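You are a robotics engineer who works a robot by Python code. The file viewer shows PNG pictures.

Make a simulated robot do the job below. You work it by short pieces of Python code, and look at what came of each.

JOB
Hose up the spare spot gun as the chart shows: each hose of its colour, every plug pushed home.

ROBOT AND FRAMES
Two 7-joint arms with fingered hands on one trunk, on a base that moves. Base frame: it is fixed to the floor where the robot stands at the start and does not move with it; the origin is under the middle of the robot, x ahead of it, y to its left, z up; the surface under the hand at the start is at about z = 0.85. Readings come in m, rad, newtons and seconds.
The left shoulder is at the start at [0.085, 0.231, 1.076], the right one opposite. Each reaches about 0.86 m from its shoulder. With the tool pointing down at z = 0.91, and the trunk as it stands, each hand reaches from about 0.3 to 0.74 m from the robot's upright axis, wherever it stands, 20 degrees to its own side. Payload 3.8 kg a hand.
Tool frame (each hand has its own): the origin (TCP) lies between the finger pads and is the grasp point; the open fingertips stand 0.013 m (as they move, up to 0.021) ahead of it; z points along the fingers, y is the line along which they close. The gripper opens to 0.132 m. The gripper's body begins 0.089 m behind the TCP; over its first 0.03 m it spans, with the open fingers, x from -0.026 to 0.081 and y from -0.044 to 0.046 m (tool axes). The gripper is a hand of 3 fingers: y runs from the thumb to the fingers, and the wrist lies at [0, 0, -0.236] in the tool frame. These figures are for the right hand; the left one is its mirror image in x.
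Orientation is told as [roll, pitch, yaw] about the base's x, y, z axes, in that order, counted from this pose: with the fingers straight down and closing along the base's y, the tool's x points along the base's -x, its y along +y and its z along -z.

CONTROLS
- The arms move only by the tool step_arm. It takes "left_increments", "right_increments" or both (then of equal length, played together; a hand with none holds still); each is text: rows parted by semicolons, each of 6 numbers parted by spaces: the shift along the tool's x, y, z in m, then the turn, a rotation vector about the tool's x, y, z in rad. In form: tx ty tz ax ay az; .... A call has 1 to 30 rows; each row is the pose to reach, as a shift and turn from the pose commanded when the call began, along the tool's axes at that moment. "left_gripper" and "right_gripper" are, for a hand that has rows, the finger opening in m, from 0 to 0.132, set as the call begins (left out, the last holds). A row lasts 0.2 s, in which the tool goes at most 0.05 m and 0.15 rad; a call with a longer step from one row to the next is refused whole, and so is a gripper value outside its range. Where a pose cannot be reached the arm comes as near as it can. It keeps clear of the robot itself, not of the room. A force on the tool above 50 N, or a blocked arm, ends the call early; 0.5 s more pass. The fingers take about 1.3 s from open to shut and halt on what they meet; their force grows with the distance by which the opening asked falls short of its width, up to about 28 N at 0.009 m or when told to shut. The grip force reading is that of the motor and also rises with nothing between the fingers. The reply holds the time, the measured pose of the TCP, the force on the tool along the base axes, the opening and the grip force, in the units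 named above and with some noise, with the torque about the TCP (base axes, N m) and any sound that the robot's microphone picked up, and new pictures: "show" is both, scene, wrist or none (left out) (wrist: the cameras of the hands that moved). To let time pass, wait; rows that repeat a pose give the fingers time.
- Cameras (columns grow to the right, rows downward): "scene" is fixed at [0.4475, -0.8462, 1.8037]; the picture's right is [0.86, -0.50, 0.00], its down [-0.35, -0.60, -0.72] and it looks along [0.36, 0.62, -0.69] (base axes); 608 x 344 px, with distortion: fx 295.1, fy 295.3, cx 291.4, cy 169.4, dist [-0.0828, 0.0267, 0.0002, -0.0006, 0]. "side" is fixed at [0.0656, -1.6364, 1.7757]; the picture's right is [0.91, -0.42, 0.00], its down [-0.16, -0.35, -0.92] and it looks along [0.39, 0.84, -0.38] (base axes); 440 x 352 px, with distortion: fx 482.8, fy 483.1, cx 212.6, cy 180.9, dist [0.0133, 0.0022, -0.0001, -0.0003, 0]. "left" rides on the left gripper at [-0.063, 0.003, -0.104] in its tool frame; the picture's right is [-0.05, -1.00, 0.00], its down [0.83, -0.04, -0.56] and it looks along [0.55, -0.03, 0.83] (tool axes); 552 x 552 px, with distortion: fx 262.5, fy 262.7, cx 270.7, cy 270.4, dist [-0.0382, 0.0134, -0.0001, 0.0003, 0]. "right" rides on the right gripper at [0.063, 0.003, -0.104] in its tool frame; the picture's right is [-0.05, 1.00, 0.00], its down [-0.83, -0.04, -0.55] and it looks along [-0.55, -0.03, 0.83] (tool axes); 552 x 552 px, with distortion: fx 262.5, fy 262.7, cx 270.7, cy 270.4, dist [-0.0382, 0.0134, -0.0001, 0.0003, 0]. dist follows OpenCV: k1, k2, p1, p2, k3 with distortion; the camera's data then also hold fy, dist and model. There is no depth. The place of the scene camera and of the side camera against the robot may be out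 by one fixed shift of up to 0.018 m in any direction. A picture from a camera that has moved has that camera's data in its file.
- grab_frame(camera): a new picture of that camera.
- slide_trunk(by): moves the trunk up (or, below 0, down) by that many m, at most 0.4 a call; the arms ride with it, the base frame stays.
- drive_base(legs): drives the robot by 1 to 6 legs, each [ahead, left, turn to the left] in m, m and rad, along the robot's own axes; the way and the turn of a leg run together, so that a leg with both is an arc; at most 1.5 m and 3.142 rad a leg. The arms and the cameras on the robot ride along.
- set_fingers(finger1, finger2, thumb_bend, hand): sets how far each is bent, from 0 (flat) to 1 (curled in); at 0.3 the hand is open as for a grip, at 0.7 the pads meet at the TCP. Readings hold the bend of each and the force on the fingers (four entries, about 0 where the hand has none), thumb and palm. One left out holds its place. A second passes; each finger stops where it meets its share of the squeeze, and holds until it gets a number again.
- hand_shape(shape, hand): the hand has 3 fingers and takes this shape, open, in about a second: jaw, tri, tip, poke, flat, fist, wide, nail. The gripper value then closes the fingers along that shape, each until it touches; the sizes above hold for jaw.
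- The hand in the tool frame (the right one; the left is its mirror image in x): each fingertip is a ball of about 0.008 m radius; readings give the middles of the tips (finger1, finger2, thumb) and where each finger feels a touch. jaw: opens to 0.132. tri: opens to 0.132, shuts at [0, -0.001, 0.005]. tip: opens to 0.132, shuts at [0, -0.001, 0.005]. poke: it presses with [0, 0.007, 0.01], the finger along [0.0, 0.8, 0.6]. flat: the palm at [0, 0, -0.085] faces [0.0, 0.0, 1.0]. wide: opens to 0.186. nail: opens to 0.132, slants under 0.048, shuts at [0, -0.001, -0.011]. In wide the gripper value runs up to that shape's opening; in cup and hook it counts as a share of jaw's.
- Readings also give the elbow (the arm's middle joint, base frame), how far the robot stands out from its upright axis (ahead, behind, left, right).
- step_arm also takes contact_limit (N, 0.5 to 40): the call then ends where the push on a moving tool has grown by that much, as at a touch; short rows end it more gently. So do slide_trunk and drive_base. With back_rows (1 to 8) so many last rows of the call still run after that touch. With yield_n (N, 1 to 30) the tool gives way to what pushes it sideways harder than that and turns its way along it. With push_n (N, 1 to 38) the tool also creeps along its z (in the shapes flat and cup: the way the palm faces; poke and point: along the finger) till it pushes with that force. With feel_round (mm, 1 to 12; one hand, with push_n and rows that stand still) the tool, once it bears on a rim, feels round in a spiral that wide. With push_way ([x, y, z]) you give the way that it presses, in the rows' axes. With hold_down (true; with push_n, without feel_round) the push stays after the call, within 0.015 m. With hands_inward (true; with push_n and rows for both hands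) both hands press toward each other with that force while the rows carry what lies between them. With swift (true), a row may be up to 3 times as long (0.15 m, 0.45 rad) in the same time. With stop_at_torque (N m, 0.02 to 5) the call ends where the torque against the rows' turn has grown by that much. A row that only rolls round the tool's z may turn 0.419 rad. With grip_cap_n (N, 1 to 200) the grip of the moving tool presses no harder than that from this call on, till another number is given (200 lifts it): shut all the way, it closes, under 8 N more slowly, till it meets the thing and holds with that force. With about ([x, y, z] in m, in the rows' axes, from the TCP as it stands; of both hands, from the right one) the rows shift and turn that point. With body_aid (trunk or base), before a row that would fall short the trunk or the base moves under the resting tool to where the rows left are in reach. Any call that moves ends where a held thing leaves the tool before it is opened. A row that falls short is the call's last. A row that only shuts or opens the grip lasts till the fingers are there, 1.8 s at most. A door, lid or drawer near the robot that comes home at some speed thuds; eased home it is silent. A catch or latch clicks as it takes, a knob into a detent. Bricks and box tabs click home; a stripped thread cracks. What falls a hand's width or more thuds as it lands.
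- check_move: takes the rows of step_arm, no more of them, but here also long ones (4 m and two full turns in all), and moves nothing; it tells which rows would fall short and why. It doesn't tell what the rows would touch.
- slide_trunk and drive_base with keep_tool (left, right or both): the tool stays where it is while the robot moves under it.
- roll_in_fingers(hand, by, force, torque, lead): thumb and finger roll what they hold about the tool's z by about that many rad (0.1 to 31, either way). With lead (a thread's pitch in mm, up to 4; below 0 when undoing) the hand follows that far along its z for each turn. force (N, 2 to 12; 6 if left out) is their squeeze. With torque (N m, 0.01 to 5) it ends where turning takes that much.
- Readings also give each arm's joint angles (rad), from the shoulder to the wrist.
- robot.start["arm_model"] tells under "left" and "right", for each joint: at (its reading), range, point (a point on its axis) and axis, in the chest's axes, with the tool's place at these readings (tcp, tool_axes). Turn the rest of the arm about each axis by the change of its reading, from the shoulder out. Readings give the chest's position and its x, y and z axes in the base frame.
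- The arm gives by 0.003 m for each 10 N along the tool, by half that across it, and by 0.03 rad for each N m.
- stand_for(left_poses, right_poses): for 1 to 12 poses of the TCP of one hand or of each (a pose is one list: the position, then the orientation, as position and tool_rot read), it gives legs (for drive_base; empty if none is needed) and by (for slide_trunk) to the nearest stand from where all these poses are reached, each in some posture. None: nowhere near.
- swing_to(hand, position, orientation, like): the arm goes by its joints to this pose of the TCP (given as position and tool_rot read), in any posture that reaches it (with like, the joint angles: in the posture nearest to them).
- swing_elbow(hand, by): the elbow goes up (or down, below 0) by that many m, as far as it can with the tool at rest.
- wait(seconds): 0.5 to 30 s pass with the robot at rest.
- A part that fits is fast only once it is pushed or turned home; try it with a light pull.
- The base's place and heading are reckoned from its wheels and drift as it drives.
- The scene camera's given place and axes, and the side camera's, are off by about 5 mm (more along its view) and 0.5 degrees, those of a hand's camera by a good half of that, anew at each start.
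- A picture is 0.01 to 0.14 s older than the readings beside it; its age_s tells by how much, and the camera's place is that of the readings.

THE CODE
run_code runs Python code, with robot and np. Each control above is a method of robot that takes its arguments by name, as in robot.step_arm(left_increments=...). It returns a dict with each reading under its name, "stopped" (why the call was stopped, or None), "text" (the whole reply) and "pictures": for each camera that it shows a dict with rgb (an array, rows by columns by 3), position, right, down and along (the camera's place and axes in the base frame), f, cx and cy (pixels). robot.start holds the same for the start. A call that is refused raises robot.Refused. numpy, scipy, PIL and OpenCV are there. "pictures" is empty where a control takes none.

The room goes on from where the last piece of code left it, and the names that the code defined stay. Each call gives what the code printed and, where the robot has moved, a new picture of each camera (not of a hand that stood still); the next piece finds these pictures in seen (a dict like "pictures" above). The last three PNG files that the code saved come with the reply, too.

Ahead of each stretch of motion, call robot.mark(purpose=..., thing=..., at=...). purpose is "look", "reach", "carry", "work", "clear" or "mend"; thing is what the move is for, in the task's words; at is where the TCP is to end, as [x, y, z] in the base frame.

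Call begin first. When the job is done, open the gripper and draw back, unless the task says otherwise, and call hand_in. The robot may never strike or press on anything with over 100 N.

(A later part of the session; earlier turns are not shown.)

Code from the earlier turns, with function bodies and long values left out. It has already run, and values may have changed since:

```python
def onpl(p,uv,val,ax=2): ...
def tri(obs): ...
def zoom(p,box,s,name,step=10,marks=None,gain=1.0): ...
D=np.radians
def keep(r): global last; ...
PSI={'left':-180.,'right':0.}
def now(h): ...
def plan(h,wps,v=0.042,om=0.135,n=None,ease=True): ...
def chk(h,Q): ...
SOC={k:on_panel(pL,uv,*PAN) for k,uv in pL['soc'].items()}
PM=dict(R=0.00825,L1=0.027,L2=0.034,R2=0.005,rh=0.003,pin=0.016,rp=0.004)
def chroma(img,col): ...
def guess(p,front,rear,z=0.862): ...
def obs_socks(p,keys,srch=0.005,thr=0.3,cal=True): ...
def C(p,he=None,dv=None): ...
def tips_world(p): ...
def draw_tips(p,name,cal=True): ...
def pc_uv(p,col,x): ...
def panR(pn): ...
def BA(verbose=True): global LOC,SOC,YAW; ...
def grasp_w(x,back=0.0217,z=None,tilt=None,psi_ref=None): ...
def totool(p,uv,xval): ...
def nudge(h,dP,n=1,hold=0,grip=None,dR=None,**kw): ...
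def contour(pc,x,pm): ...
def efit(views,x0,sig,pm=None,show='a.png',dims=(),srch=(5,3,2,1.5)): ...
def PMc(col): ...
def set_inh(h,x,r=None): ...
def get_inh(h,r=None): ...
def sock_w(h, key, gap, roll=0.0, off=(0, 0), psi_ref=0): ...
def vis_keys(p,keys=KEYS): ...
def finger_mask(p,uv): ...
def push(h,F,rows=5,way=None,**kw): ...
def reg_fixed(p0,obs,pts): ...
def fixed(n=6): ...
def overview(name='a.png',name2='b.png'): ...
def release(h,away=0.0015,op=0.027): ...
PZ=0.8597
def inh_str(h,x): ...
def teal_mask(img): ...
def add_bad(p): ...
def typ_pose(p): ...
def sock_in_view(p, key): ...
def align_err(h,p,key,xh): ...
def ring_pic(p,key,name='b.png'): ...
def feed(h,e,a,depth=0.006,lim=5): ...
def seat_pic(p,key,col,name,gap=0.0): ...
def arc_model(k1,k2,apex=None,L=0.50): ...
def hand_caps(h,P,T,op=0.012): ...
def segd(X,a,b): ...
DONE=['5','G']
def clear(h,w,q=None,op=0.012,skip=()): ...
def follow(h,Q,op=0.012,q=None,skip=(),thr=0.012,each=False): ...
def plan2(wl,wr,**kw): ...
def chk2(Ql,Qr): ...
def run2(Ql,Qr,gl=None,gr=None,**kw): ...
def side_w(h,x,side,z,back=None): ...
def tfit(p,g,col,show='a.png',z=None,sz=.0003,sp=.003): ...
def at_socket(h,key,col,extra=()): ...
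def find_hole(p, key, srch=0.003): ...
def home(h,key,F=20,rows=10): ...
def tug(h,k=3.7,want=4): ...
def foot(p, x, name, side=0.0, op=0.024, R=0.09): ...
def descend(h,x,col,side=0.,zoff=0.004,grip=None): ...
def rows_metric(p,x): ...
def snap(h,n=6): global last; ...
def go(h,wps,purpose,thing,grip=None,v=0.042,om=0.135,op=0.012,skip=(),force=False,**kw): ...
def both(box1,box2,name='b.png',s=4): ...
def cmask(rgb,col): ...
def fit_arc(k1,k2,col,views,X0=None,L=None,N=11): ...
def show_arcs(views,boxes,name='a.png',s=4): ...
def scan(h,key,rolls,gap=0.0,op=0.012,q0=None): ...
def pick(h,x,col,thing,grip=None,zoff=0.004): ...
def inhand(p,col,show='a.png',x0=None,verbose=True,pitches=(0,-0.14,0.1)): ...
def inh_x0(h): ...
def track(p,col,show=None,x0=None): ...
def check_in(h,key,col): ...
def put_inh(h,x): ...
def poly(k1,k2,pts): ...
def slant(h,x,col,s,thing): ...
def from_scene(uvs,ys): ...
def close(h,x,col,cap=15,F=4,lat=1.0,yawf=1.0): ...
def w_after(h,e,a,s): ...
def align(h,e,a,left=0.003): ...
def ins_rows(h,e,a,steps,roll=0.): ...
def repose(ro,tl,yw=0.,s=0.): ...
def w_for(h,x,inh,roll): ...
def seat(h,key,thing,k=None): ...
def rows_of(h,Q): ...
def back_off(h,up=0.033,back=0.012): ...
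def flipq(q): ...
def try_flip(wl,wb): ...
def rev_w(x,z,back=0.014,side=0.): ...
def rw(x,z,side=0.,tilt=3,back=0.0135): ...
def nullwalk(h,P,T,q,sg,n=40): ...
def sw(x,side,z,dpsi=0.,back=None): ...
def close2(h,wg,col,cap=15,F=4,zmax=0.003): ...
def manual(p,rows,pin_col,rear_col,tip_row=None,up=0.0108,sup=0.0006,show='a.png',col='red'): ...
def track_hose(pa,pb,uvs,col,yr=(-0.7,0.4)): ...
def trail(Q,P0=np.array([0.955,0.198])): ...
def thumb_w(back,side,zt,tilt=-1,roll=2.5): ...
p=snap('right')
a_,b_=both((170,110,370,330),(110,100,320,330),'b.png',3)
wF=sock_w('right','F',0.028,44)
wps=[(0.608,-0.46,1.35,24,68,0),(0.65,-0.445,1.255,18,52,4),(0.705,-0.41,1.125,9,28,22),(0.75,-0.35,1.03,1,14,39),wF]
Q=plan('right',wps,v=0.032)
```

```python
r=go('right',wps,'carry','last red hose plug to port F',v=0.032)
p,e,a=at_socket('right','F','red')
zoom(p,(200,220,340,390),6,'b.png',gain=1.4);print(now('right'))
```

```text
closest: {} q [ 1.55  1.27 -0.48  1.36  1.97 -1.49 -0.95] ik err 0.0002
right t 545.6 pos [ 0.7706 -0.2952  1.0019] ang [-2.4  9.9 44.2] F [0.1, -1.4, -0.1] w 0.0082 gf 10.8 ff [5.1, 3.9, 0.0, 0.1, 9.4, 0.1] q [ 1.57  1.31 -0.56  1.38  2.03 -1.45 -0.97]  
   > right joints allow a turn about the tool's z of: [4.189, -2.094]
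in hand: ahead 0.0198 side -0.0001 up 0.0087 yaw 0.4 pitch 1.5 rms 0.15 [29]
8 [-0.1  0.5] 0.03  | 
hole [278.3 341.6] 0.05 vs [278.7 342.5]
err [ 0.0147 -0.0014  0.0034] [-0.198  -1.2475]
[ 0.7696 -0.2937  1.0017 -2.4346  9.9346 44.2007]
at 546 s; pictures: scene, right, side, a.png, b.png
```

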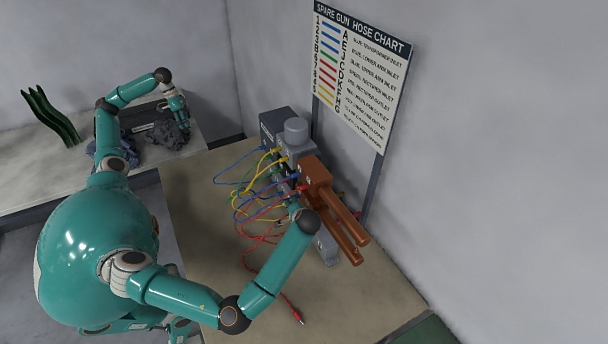

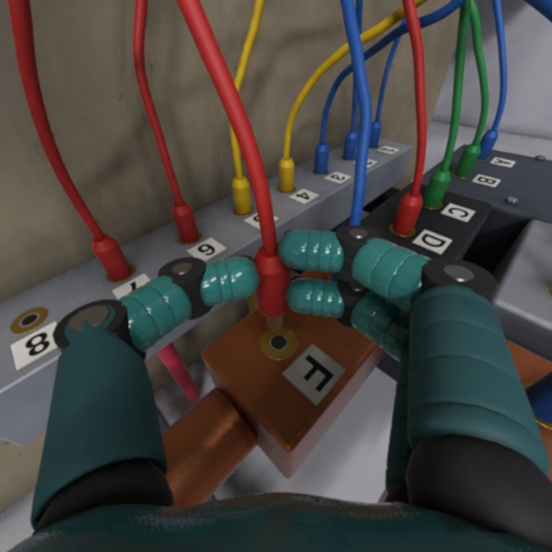

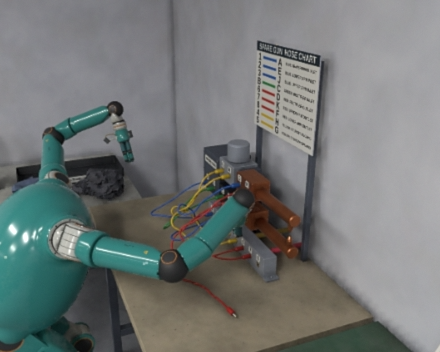

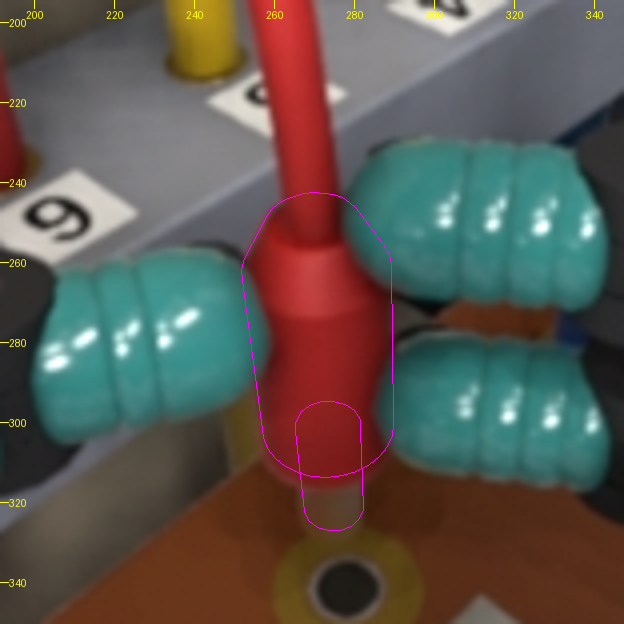

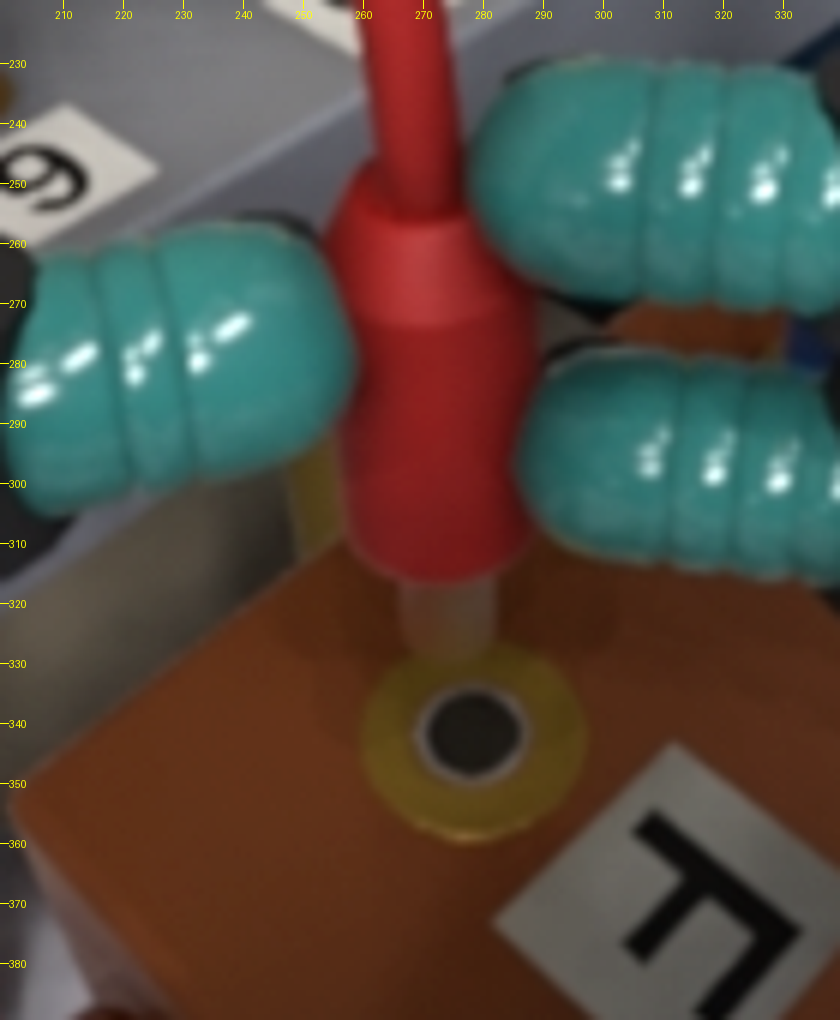

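```python
for up,sup in ((0.0108,0.0006),(0.0112,0.0006),(0.0108,0.002)):
    xh=manual(p,[316.7,273.5,256.5],274.2,269.3,330,up=up,sup=sup)
    e,a=align_err('right',p,'F',xh);print(e,a)
xh=manual(p,[316.7,273.5,256.5],274.2,269.3,330,up=0.0108)
e,a=align_err('right',p,'F',xh)
```

```text
in hand [18.7 -0.2 11.   0.3  4.1] res [-1.5  0.6  0.  -0.   0.   0.4  1.4]
[0.0158 0.0009 0.0012] [ 1.6366 -3.1021]
in hand [18.2 -0.2 11.4  0.3  3.8] res [-1.4  0.7 -0.1 -0.   0.   0.3  1.3]
[0.0163 0.0011 0.001 ] [ 1.433 -2.876]
in hand [17.5 -0.2 11.9  0.3  3.3] res [-1.2  0.9 -0.4 -0.   0.   0.6  1.2]
[0.017  0.0014 0.0007] [ 1.1101 -2.5172]
in hand [18.7 -0.2 11.   0.3  4.1] res [-1.5  0.6  0.  -0.   0.   0.4  1.4]
at 546 s; pictures: a.png
```

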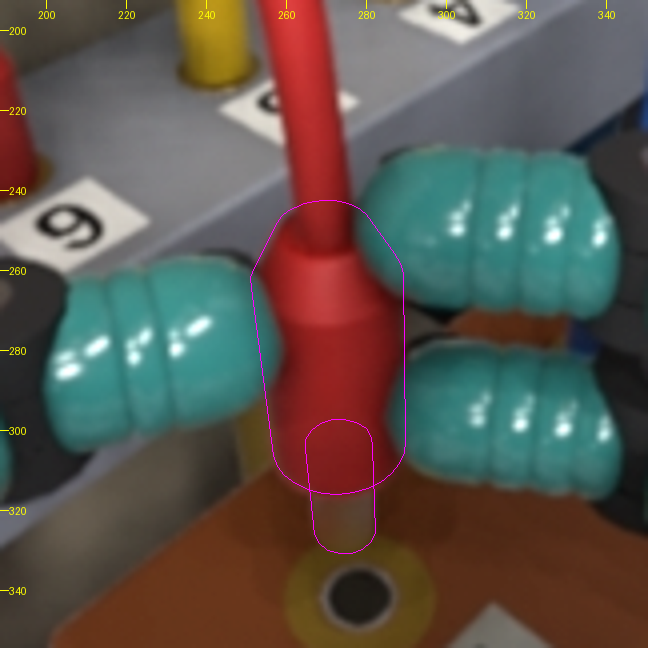

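```python
robot.mark(purpose='work',thing='red hose plug into port F',at=[float(v) for v in sock_w('right','F',0.0,44)[:3]])
r=feed('right',e,a,depth=0.0085)
p=snap('right');ring_pic(p,'F');print(r['stopped'],now('right'))
```

```text
right t 548.0 pos [ 0.7921 -0.296   1.0051] ang [-3.5  6.2 43.9] F [1.9, 0.5, 0.4] w 0.0078 gf 15.2 ff [6.6, 6.6, 0.0, 0.1, 13.0, 0.0] q [ 1.68  1.22 -0.6   1.18  2.   -1.57 -1.03] STOP stopped in row 6 (right hand): the force on the tool changed by as much as was asked; the commanded pose now lies on the row's line, as far along as the tool got
   > right joints allow a turn about the tool's z of: [4.189, -1.92]
   > stopped in row 6 (right hand): the force on the tool changed by as much as was asked; the commanded pose now lies on the row's line, as far along as the tool got
stopped in row 6 (right hand): the force on the tool changed by as much as was asked; the commanded pose now lies on the row's line, as far along as the tool got [ 0.7924 -0.297   1.004  -3.5286  6.2133 43.9491]
at 548 s; pictures: scene, right, side, b.png
```

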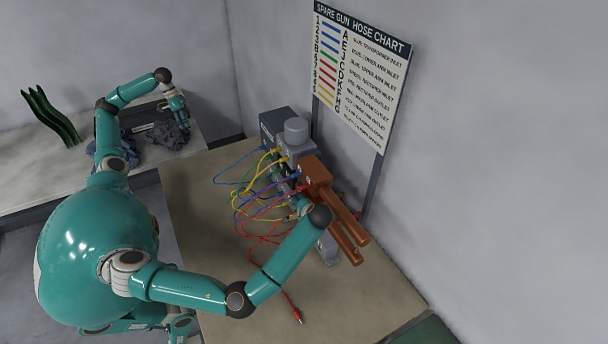

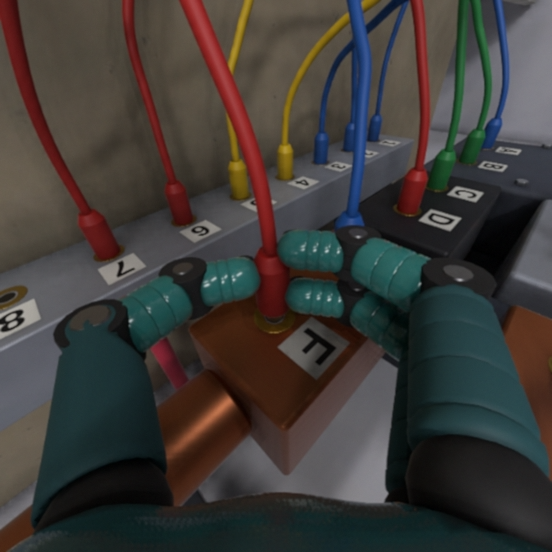

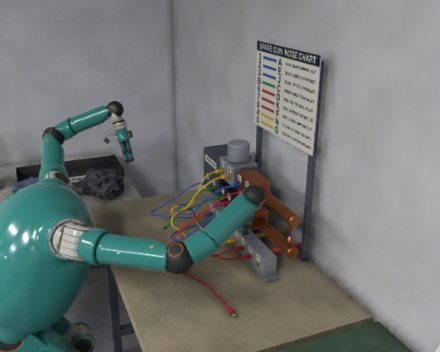

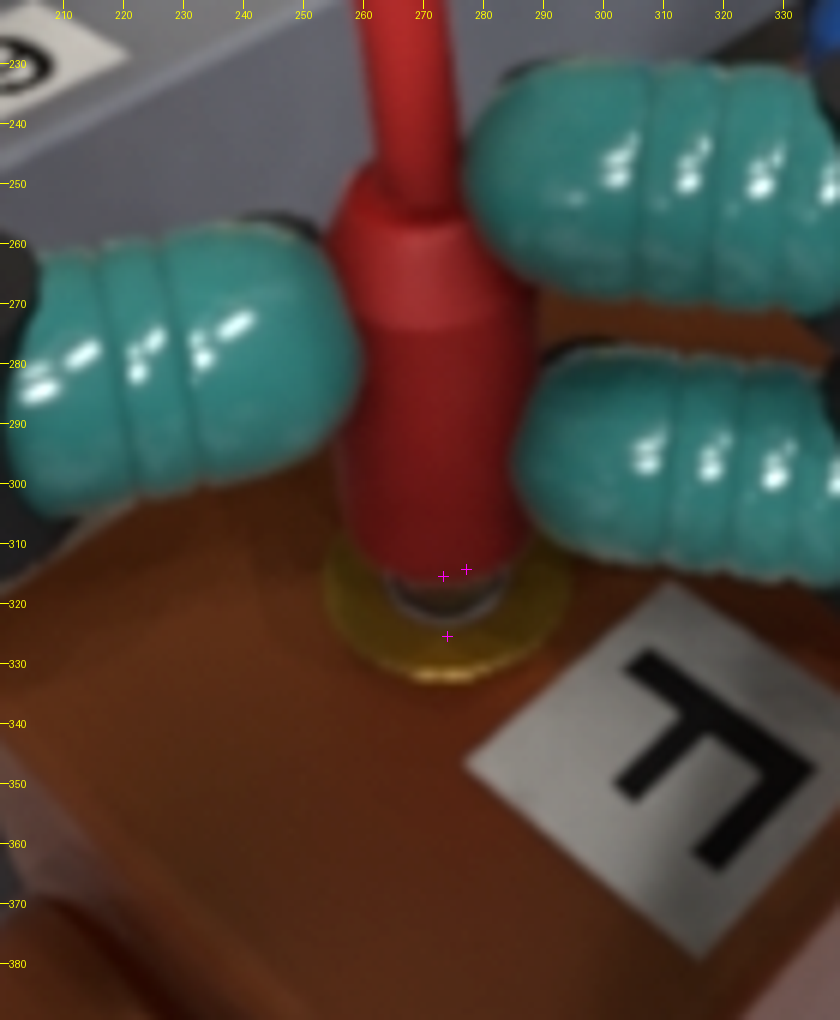

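```python
ok=seat('right','F','red',k=2.4);print(ok,DONE,now('right'))
a_,b_=both((200,170,370,340),(140,180,320,340),'a.png',4)
```

```text
right t 550.1 pos [ 0.8021 -0.2965  1.0048] ang [-3.2  6.2 43.7] F [-16.7, -0.3, -0.9] w 0.0078 gf 14.6 ff [12.4, 6.1, 0.0, 0.0, 16.1, 0.1] q [ 1.72  1.18 -0.61  1.09  1.97 -1.6  -1.07]  
   > right joints allow a turn about the tool's z of: [4.189, -1.92]
   > heard: snap
[-11.3, 0.85, -0.34] [-0.01, -0.12, -0.1] [[0.0076, 0.0047, -0.0078], [-0.0126, 0.0067, -0.0087], [-0.0009, -0.0071, -0.0099]]
right t 551.2 pos [ 0.8009 -0.2978  1.0059] ang [-3.9  5.7 44. ] F [0.3, 0.7, -0.1] w 0.0071 gf 10.9 ff [5.7, 5.0, 0.1, 0.0, 10.1, 0.0] q [ 1.71  1.19 -0.6   1.11  1.98 -1.59 -1.05]  
   > right joints allow a turn about the tool's z of: [4.189, -1.92]
pull 0.3 N
right t 552.1 pos [ 0.8004 -0.2978  1.006 ] ang [-3.9  5.7 44. ] F [5.8, 0.8, 0.1] w 0.0067 gf 15.4 ff [6.5, 6.7, 0.0, 0.0, 13.5, 0.0] q [ 1.7   1.19 -0.6   1.12  1.98 -1.59 -1.05]  
   > right joints allow a turn about the tool's z of: [4.189, -1.92]
pull 5.7 N
right t 553.6 pos [ 0.8006 -0.2965  1.0051] ang [-3.9  5.7 44.1] F [0.3, -0.2, -0.2] w 0.0241 gf 0.0 ff [0.1, 0.0, 0.1, 0.1, 0.0, 0.0] q [ 1.7   1.19 -0.6   1.11  1.98 -1.59 -1.05]  
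   > right joints allow a turn about the tool's z of: [4.189, -1.92]
True ['5', 'G', '6', 'D', '4', 'H', 'J', '3', 'E', '2', 'C', 'B', '1', 'A', 'K', '7', 'F'] [ 0.8006 -0.297   1.0043 -3.8987  5.6685 44.092 ]
at 554 s; pictures: scene, right, side, b.png, a.png
```

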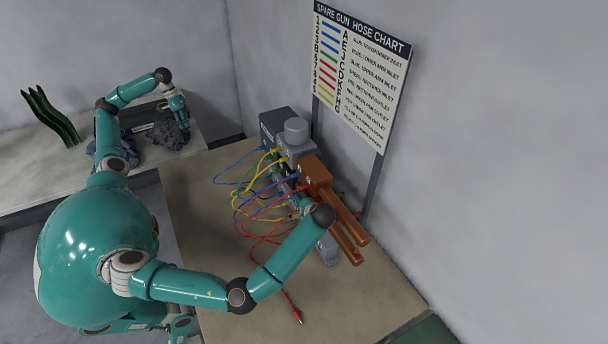

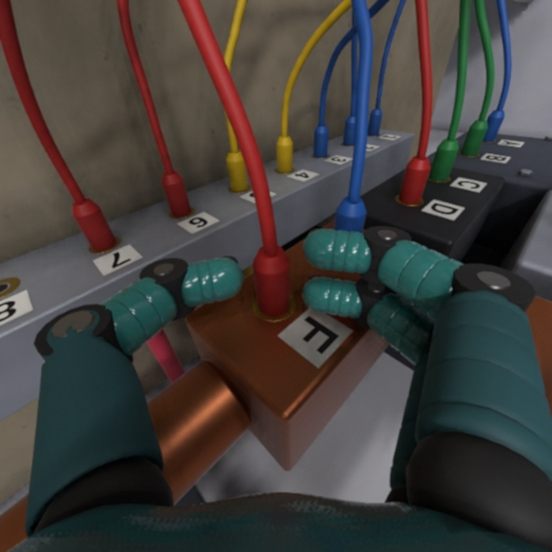

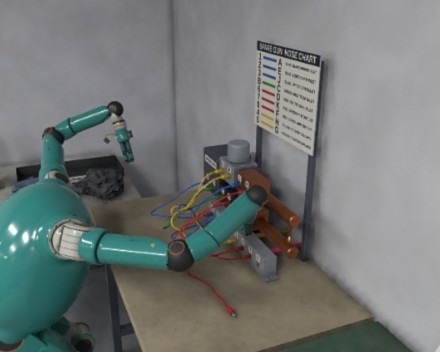

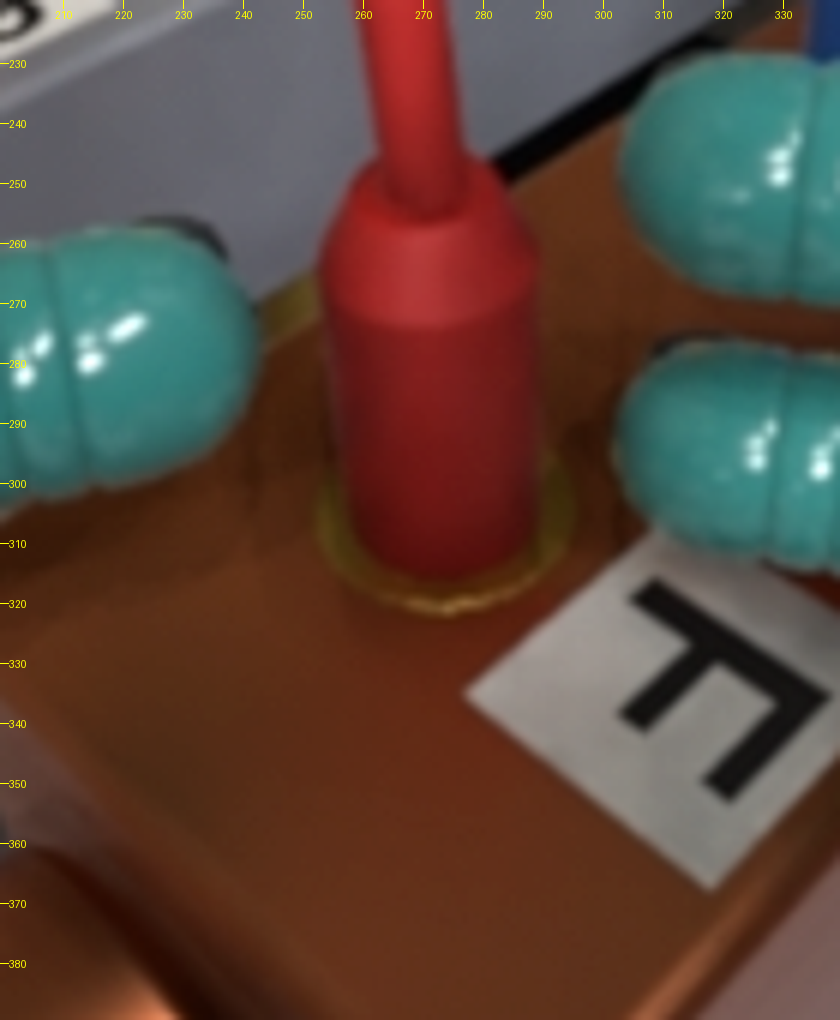

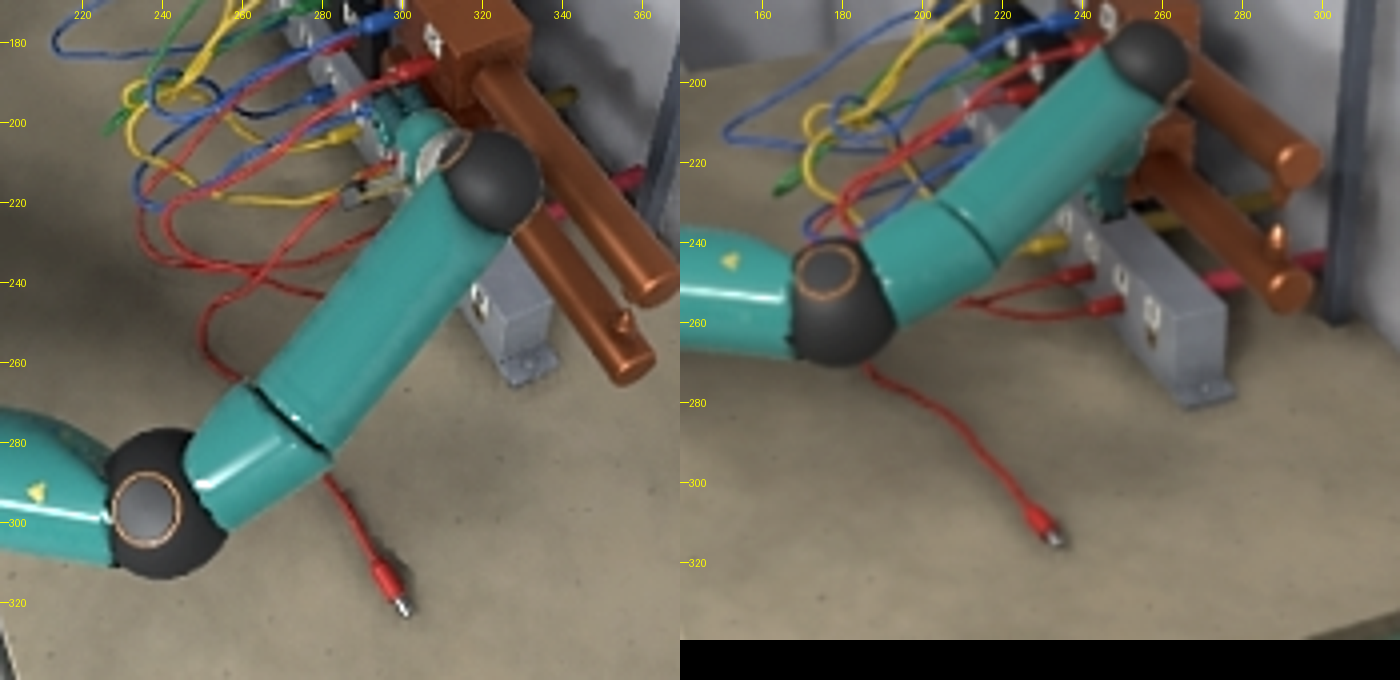

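```python
fr=tri([(a_,(298.6,318.3)),(b_,(231.3,311.5))]);re=tri([(a_,(293.8,310.3)),(b_,(227.3,306.3))]);print(fr,re)
for cam,f_,r_ in ((a_,(298.6,318.3),(293.8,310.3)),(b_,(231.3,311.5),(227.3,306.3))):
    g=guess(cam,f_,r_,0.861);print(g,np.degrees(g[3]))
for uvs in [((281,290),(205,283)),((262,267),(186,272))]:
    print(tri([(a_,uvs[0]),(b_,uvs[1])]))
print(onpl(a_,(281,290),0.855),onpl(a_,(287,299),0.855),onpl(a_,(252,258),0.86))
```

```text
(array([ 0.628 , -0.5686,  0.8648]), [array([-0., -0.]), array([-0., -0.])]) (array([ 0.6284, -0.5401,  0.8642]), [array([ 0.2, -0. ]), array([-0.2,  0. ])])
[ 0.6288 -0.5702  0.861  -1.5604  0.    ] -89.40554062538469
[ 0.6303 -0.5674  0.861  -1.5885  0.    ] -91.01249632720261
(array([ 0.6   , -0.4773,  0.9191]), [array([-5.1,  0.6]), array([ 5.1, -0.2])])
(array([ 0.5853, -0.3644,  0.8958]), [array([-5.6,  0.5]), array([5.6, 0.1])])
[ 0.627 -0.458  0.855] [ 0.6292 -0.4944  0.855 ] [ 0.5933 -0.3045  0.86  ]
at 554 s; pictures: none, as the robot has not moved
```

```python
x=np.array([0.6285,-0.569,PZ,D(-90),0])
w1=back_off('right',0.022,0.014);w1[5]=47
w2=w1.copy();w2[:3]+=[-0.025,-0.05,0.005];w2[3]=-8;w2[4]=9;w2[5]=44
PSI['right']=-90;wh=side_w('right',x,0,0.90);PSI['right']=now('right')[3] if abs(now('right')[3])<30 else -4
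print(now('right'),w1,w2,wh)
wps=[w1,w2,(0.70,-0.46,1.0,-38,10,25),(0.645,-0.535,0.945,-76,10,6),wh]
Q=plan('right',wps,v=0.036);print(len(Q));print(chk('right',Q));follow('right',Q,op=0.024,each=True,thr=0.025,skip=('F',))
```

```text
[ 0.8006 -0.297   1.0043 -3.8987  5.6685 44.092 ] [ 0.7834 -0.3113  1.02   -3.8987  5.6685 47.    ] [ 0.7584 -0.3613  1.025  -8.      9.     44.    ] [  0.6285  -0.5518   0.9    -90.      10.       0.    ]
16
every row is in reach
right fingertips at the last pose, as now bent (base frame): [[0.647, -0.538, 0.909], [0.647, -0.562, 0.913], [0.605, -0.55, 0.912]]
0 [ 0.788 -0.307  1.018 -3.899  5.668 46.697] {'7K': (np.float64(0.011), 'prox'), 'pK': (np.float64(0.008), 'prox'), 'panel': (np.float64(0.009), 'wrist')}
1 [ 0.77  -0.336  1.024 -5.268  7.247 45.982] {'7K': (np.float64(0.019), 'prox'), 'pK': (np.float64(0.02), 'prox')}
2 [ 0.755 -0.367  1.025 -8.84   9.099 43.412] {}
3 [  0.74   -0.395   1.022 -14.661   9.512  39.477] {}
4 [  0.728  -0.415   1.017 -20.834   9.752  35.454] {}
5 [  0.717  -0.433   1.011 -27.111   9.901  31.489] {}
6 [  0.707  -0.449   1.005 -33.485   9.982  27.614] {}
7 [  0.697  -0.465   0.998 -39.982  10.     23.893] {}
8 [  0.686  -0.48    0.991 -46.575  10.     20.329] {}
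9 [  0.676  -0.495   0.983 -53.233  10.     16.888] {}
10 [  0.666  -0.508   0.973 -59.945  10.     13.555] {}
11 [  0.657  -0.52    0.963 -66.703  10.     10.313] {}
12 [  0.648  -0.531   0.95  -73.496  10.      7.148] {}
13 [  0.64   -0.541   0.934 -80.329  10.      4.07 ] {}
14 [  0.632  -0.549   0.91  -87.229  10.      1.143] {}
15 [  0.628  -0.552   0.9   -90.     10.     -0.   ] {}
closest: {'7K': (0.011, 'prox', 0), 'pK': (0.008, 'prox', 0), 'panel': (0.009, 'wrist', 0)} q [ 1.28  1.78 -0.65  1.71  1.61 -1.69  0.36] ik err 0.0000
at 554 s; pictures: scene, side
```

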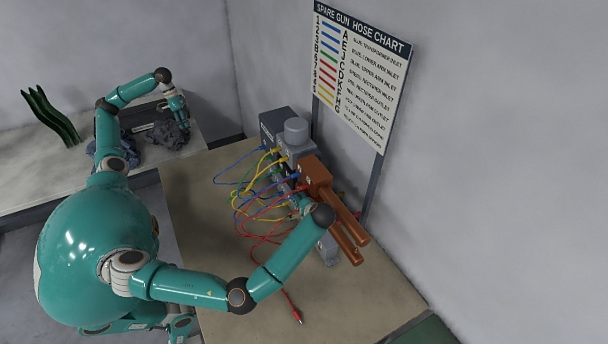

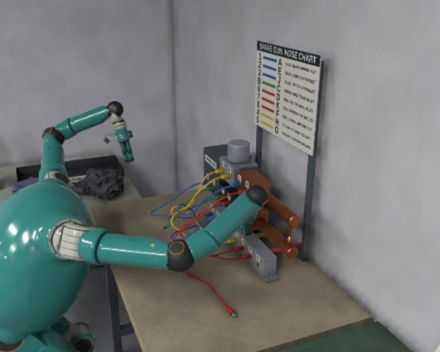

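```python
r=go('right',wps,'reach','free plug of the last red hose',v=0.036,op=0.024,skip=('F',))
p=snap('right');x=tfit(p,x,'red',sz=0.0008,sp=0.08);print(x,np.degrees(x[3:]),efit.rms,efit.n,now('right'))
```

```text
closest: {'7K': (0.011, 'prox', 0), 'pK': (0.008, 'prox', 0), 'panel': (0.009, 'wrist', 0)} q [ 1.28  1.78 -0.65  1.71  1.61 -1.69  0.36] ik err 0.0000
right t 557.3 pos [ 0.6269 -0.5531  0.9   ] ang [-90.   10.1   0.3] F [0.3, 0.2, -0.2] w 0.0241 gf 0.0 ff [0.0, 0.1, 0.1, 0.0, 0.0, 0.0] q [ 1.24  1.78 -0.61  1.72  1.61 -1.69  0.36]  
   > right joints allow a turn about the tool's z of: [2.618, -3.316]
[ 0.6331 -0.5674  0.8598 -1.5527 -0.0048] [-88.9651  -0.2769] 0.28764423159411007 [63] [  0.6277  -0.5506   0.8999 -90.0185  10.1415   0.282 ]
at 557 s; pictures: scene, right, side, a.png
```

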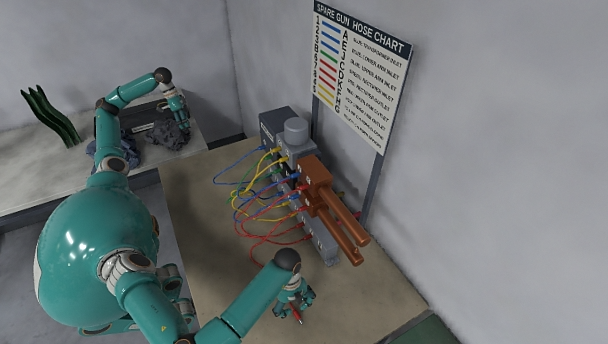

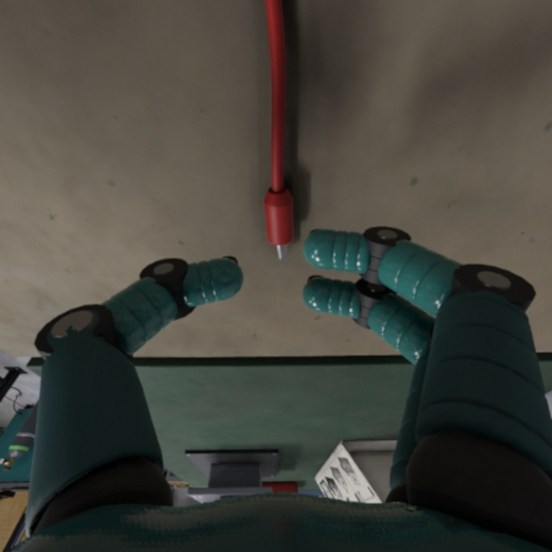

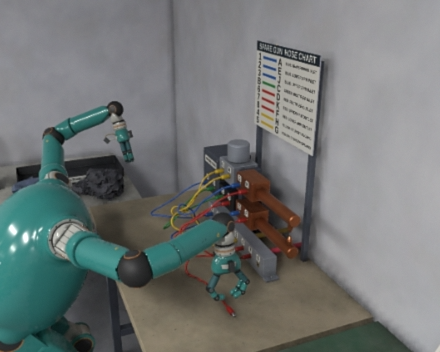

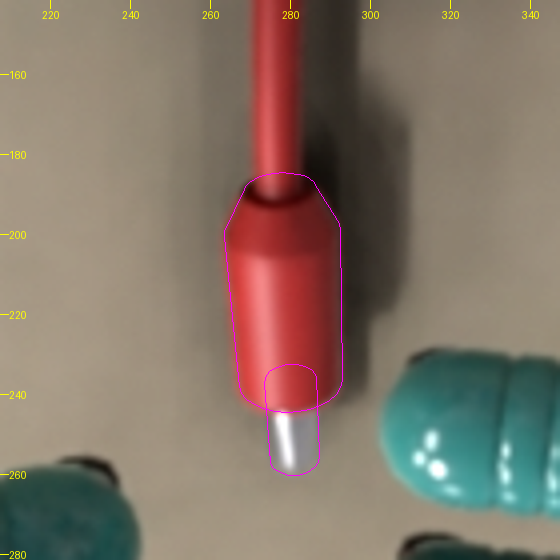

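```python
x,p=pick('right',x,'red','free plug of the last red hose')
print(now('right'))
```

```text
right t 558.4 pos [ 0.6326 -0.5504  0.8536] ang [-89.    9.7  -0.1] F [0.3, 0.7, -0.2] w 0.0241 gf 0.0 ff [0.1, 0.1, 0.0, 0.0, 0.0, 0.0] q [ 1.17  1.74 -0.64  1.72  1.56 -1.6   0.36]  
   > right joints allow a turn about the tool's z of: [2.618, -3.316]
ahead 0.0182 side -0.0008 up 0.0072 yaw -0.6 pitch -0.2 0.2532164827316329 [64]
right t 559.7 pos [ 0.6326 -0.5531  0.8476] ang [-89.5   9.9   0.1] F [1.7, -0.1, 4.5] w 0.0248 gf 0.0 ff [3.7, 0.1, 0.1, 0.0, 0.1, 0.1] q [ 1.15  1.74 -0.64  1.72  1.56 -1.58  0.36]  
   > right joints allow a turn about the tool's z of: [2.618, -3.316]
[[0.0158, 0.0137, -0.0041], None, None]
right t 561.3 pos [ 0.6323 -0.5529  0.8471] ang [-89.5   9.9  -0.1] F [0.4, 0.0, 3.6] w 0.0109 gf 14.5 ff [6.9, 7.0, 0.0, 0.0, 12.0, 0.0] q [ 1.15  1.74 -0.64  1.72  1.56 -1.58  0.37]  
   > right joints allow a turn about the tool's z of: [2.618, -3.316]
z 0.8481 [[0.0116, 0.0091, -0.0088], [-0.0109, 0.0074, -0.01], [-0.0003, -0.0084, -0.0107]] [[0.0122, 0.0123, -0.0122], [-0.0118, 0.0118, -0.0113], [0.0003, -0.014, -0.0134]]
in hand: ahead 0.0174 side -0.0008 up 0.0092 yaw -3.6 pitch -11.7 rms 0.30 [29]
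rows [315.  286.5 270.7]
[  0.6305  -0.5531   0.8476 -89.5058   9.8549  -0.0565]
at 561 s; pictures: scene, right, side, a.png, b.png
```

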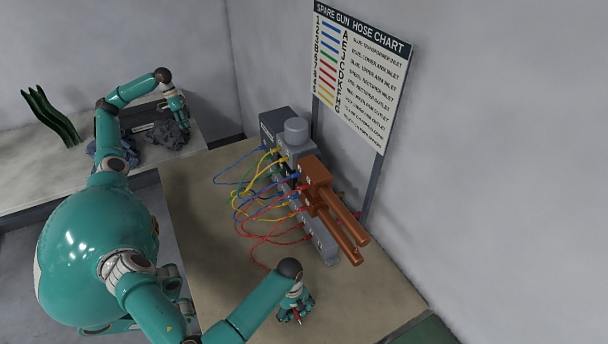

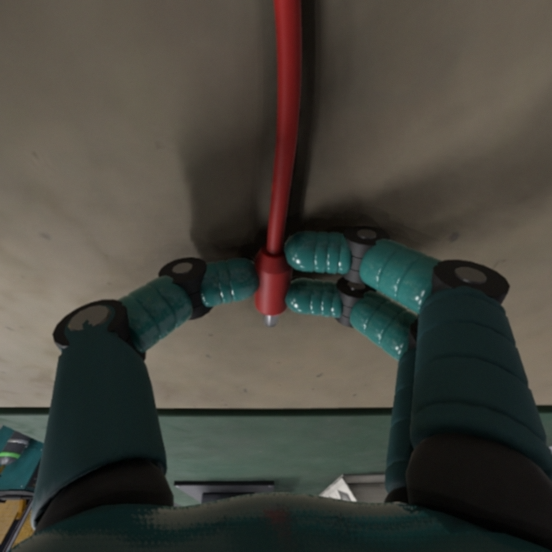

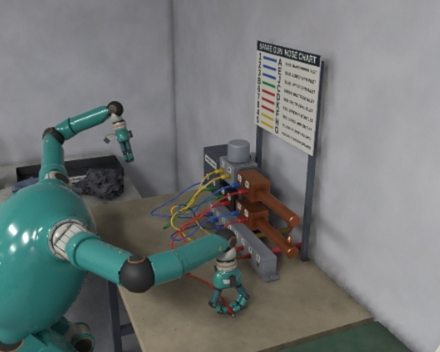

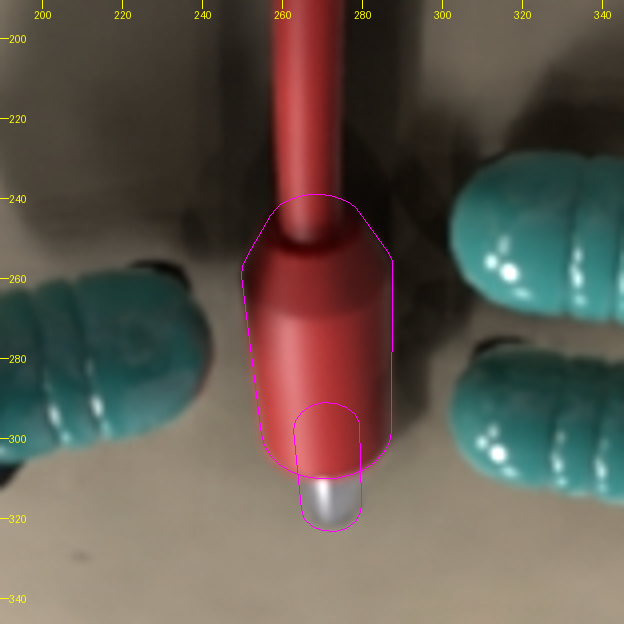

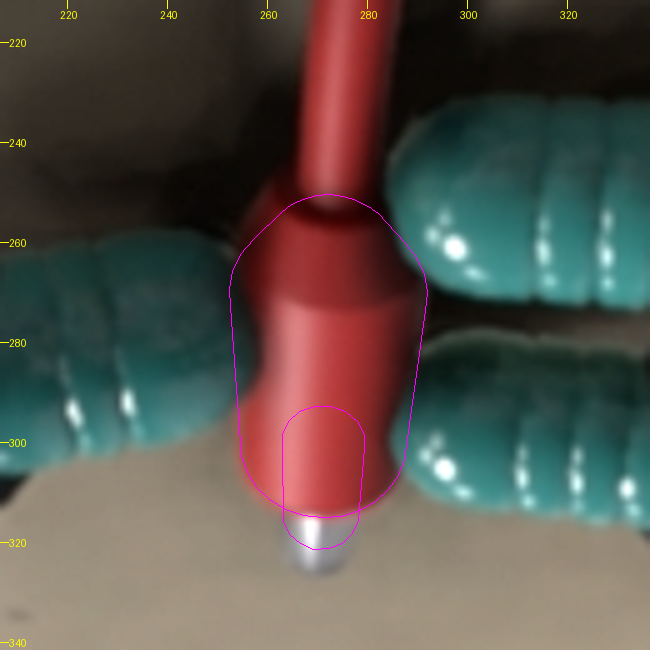

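```python
zoom(p,(230,220,320,340),8,'b.png',gain=1.3)
xh=manual(p,[314.8,273.3,256.5],270.3,271.8,326.5,up=0.0108)
scan('right','8',[0,10,20,25,30],gap=0.0)
```

```text
in hand [16.1 -1.  10.9 -3.8  0.1] res [-1.4  1.2 -0.6  0.  -0.   0.1  1.4]
8 0 [ 0.798 -0.403  0.875  0.432  9.904  0.   ] e0.000 [ 1.86  1.31 -1.19  1.33  1.58 -1.48 -1.11] {'7K': (0.01, 'mid'), 'p7': (0.006, 'mid'), 'panel': (-0.002, 'tip')}
8 10 [ 0.798 -0.401  0.875  0.491 10.573 10.   ] e0.000 [ 1.8   1.35 -1.13  1.29  1.73 -1.41 -1.2 ] {'7K': (0.015, 'mid'), 'p7': (0.011, 'mid'), 'panel': (-0.002, 'tip')}
8 20 [ 0.798 -0.399  0.876  0.676 11.285 20.   ] e0.000 [ 1.67  1.35 -0.96  1.22  1.84 -1.4  -1.28] {'7K': (0.02, 'mid'), 'p7': (0.016, 'mid'), 'panel': (-0.002, 'tip')}
8 25 [ 0.798 -0.398  0.876  0.824 11.673 25.   ] e0.000 [ 1.6   1.34 -0.87  1.19  1.89 -1.4  -1.32] {'p7': (0.018, 'mid'), 'panel': (-0.002, 'tip')}
8 30 [ 0.798 -0.397  0.877  1.019 12.095 30.   ] e0.000 [ 1.54  1.33 -0.78  1.15  1.93 -1.41 -1.37] {'panel': (-0.002, 'tip')}
at 561 s; pictures: b.png, a.png
```

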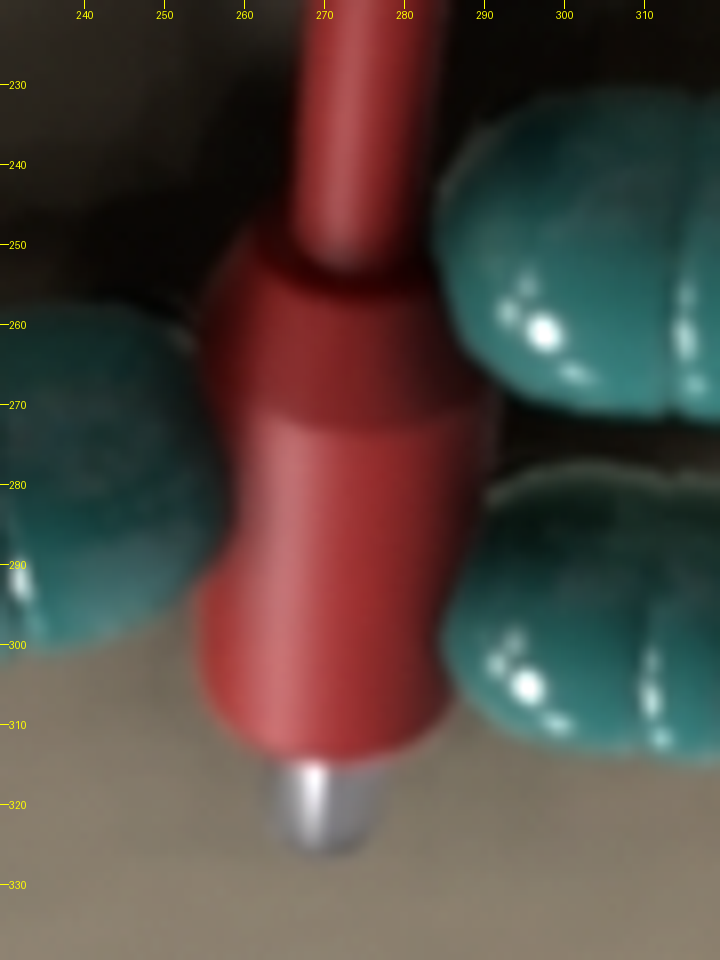

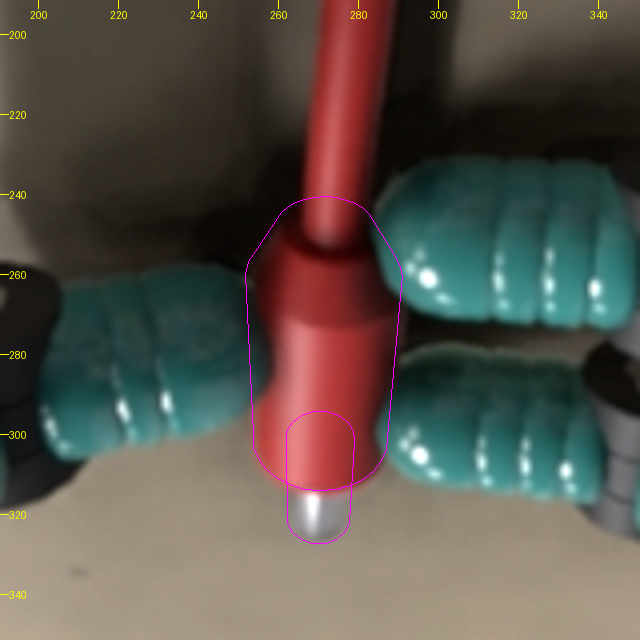

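```python
w0=now('right');w8=sock_w('right','8',0.028,22);print(w8)
w1=w0.copy();w1[2]+=0.025;w1[3]+=2
wps=[w1,(0.672,-0.535,0.90,-58,10,6),(0.728,-0.46,0.897,-20,11,16),w8]
r=go('right',wps,'carry','last red hose plug to port 8',v=0.03)
p,e,a=at_socket('right','8','red')
zoom(p,(200,220,340,390),6,'b.png',gain=1.4);print(now('right'))
```

```text
[ 0.7703 -0.3968  0.8761  0.7302 11.4367 22.    ]
closest: {} q [ 1.4   1.33 -0.57  1.36  1.71 -1.5  -1.21] ik err 0.0000
right t 564.5 pos [ 0.7721 -0.3964  0.8742] ang [ 1.  11.5 21.9] F [0.2, 0.5, -0.1] w 0.0097 gf 11.4 ff [3.5, 4.2, 0.1, 0.0, 8.2, 0.1] q [ 1.4   1.33 -0.56  1.36  1.7  -1.51 -1.21]  
   > right joints allow a turn about the tool's z of: [4.189, -1.745]
in hand: ahead 0.0162 side -0.0018 up 0.0104 yaw -5.3 pitch 0.5 rms 0.17 [39]

hole [270.  336.6] 0.06 vs [271.7 336. ]
err [ 0.0105 -0.0001  0.0032] [1.385  0.1285]
[ 0.7717 -0.3968  0.8736  0.9543 11.4954 21.8836]
at 565 s; pictures: scene, right, side, a.png, b.png
```

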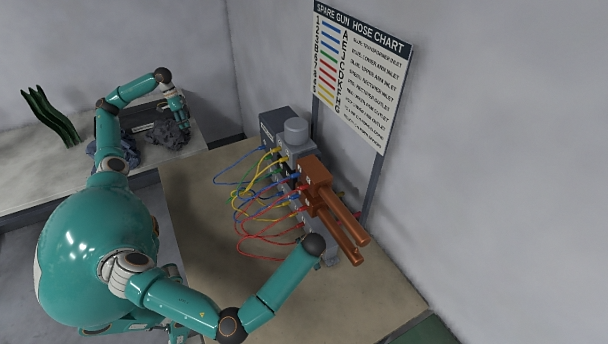

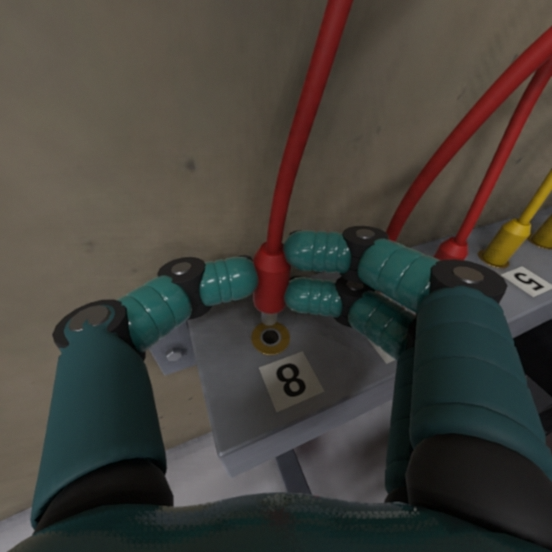

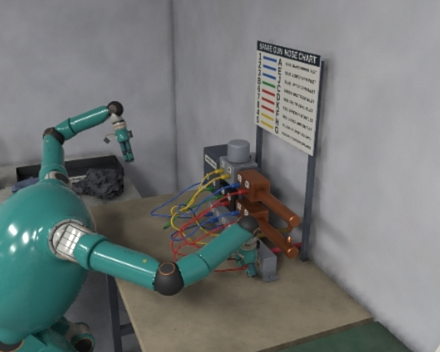

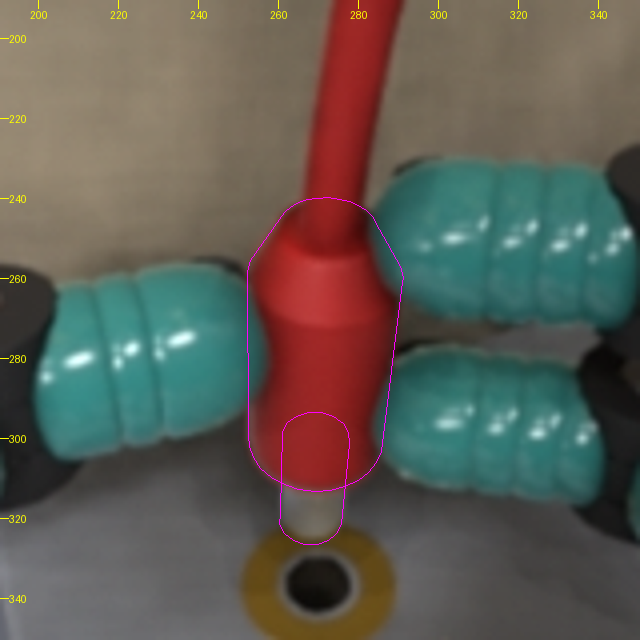

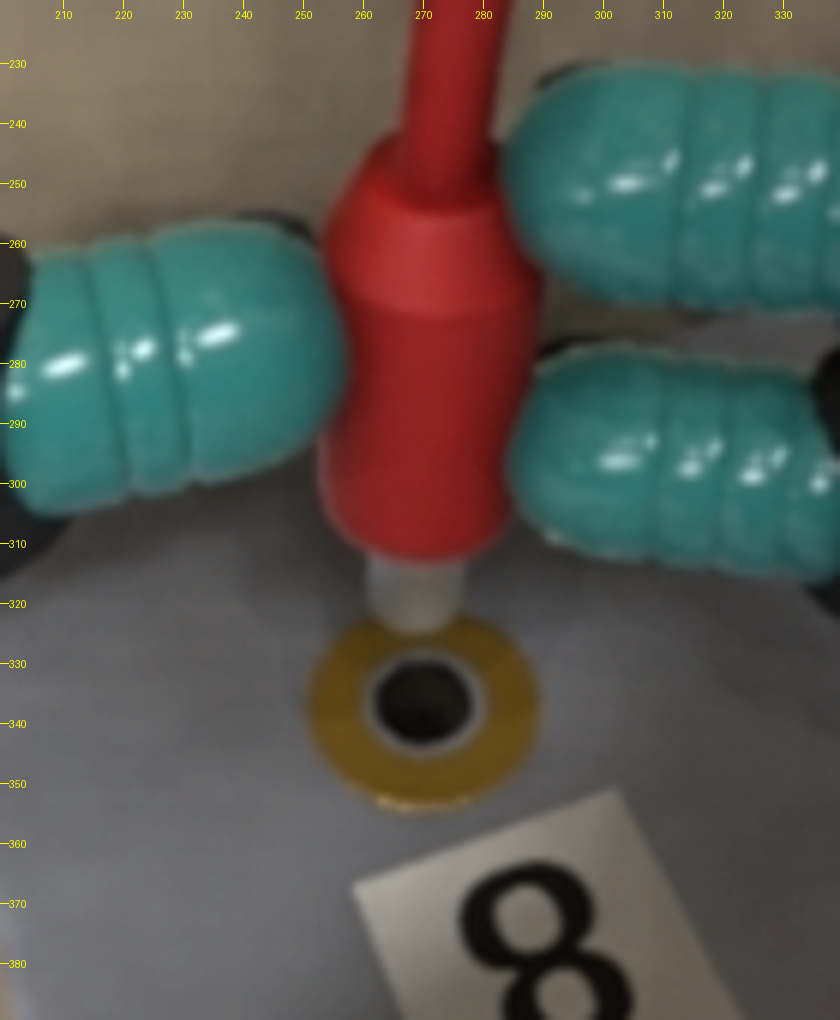

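```python
print(PM)
e0,a0=e,a
xh=manual(p,[313.2,272.0,255.0],268.7,271.7,325.2,up=0.0108)
e,a=align_err('right',p,'8',xh);print(e0,a0,e,a)
pc=C(p);S=sock_in_view(p,'8');print(S,SOC['8'],np.linalg.norm(S-pc['position']),(S-pc['position'])@pc['along'], 38.5/262.5*((S-pc['position'])@pc['along']))
```

```text
{'R': 0.0079, 'L1': 0.0252, 'L2': 0.0313, 'R2': 0.0048, 'rh': 0.003, 'pin': 0.016, 'rp': 0.004}
in hand [15.1 -1.8 10.8 -4.8 -0.5] res [-1.   1.  -0.5 -0.  -0.   0.   1. ]
[ 0.0105 -0.0001  0.0032] [1.385  0.1285] [ 0.0116 -0.0001  0.003 ] [0.4893 0.8203]
[ 0.8142 -0.4043  0.8861] [ 0.8141 -0.4034  0.8861] 0.14396044086809384 0.13957304550386437 0.020470713340566774
at 565 s; pictures: a.png
```

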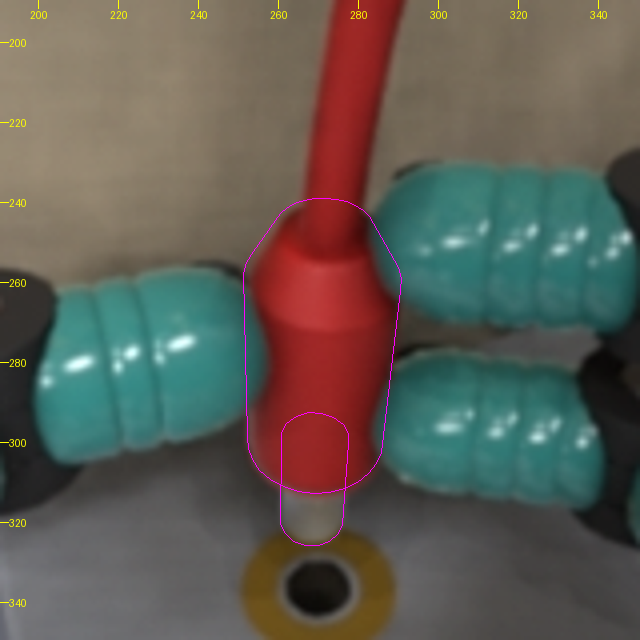

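```python
e=(e+e0)/2;a=(a+a0)/2
robot.mark(purpose='work',thing='red hose plug into port 8',at=[float(v) for v in sock_w('right','8',0.0,22)[:3]])
r=feed('right',e,a,depth=0.0085)
p=snap('right');ring_pic(p,'8');print(r['stopped'],now('right'))
```

```text
right t 566.6 pos [ 0.7891 -0.3976  0.8784] ang [ 2.1 12.1 21.9] F [-1.6, 0.3, -0.8] w 0.0096 gf 14.7 ff [6.4, 6.1, 0.0, 0.0, 12.3, 0.0] q [ 1.45  1.28 -0.58  1.27  1.68 -1.53 -1.26] STOP stopped in row 6 (right hand): the force on the tool changed by as much as was asked; the commanded pose now lies on the row's line, as far along as the tool got
   > right joints allow a turn about the tool's z of: [4.189, -1.745]
   > stopped in row 6 (right hand): the force on the tool changed by as much as was asked; the commanded pose now lies on the row's line, as far along as the tool got
stopped in row 6 (right hand): the force on the tool changed by as much as was asked; the commanded pose now lies on the row's line, as far along as the tool got [ 0.7887 -0.3983  0.8785  2.0559 12.1157 21.8951]
at 567 s; pictures: scene, right, side, b.png
```

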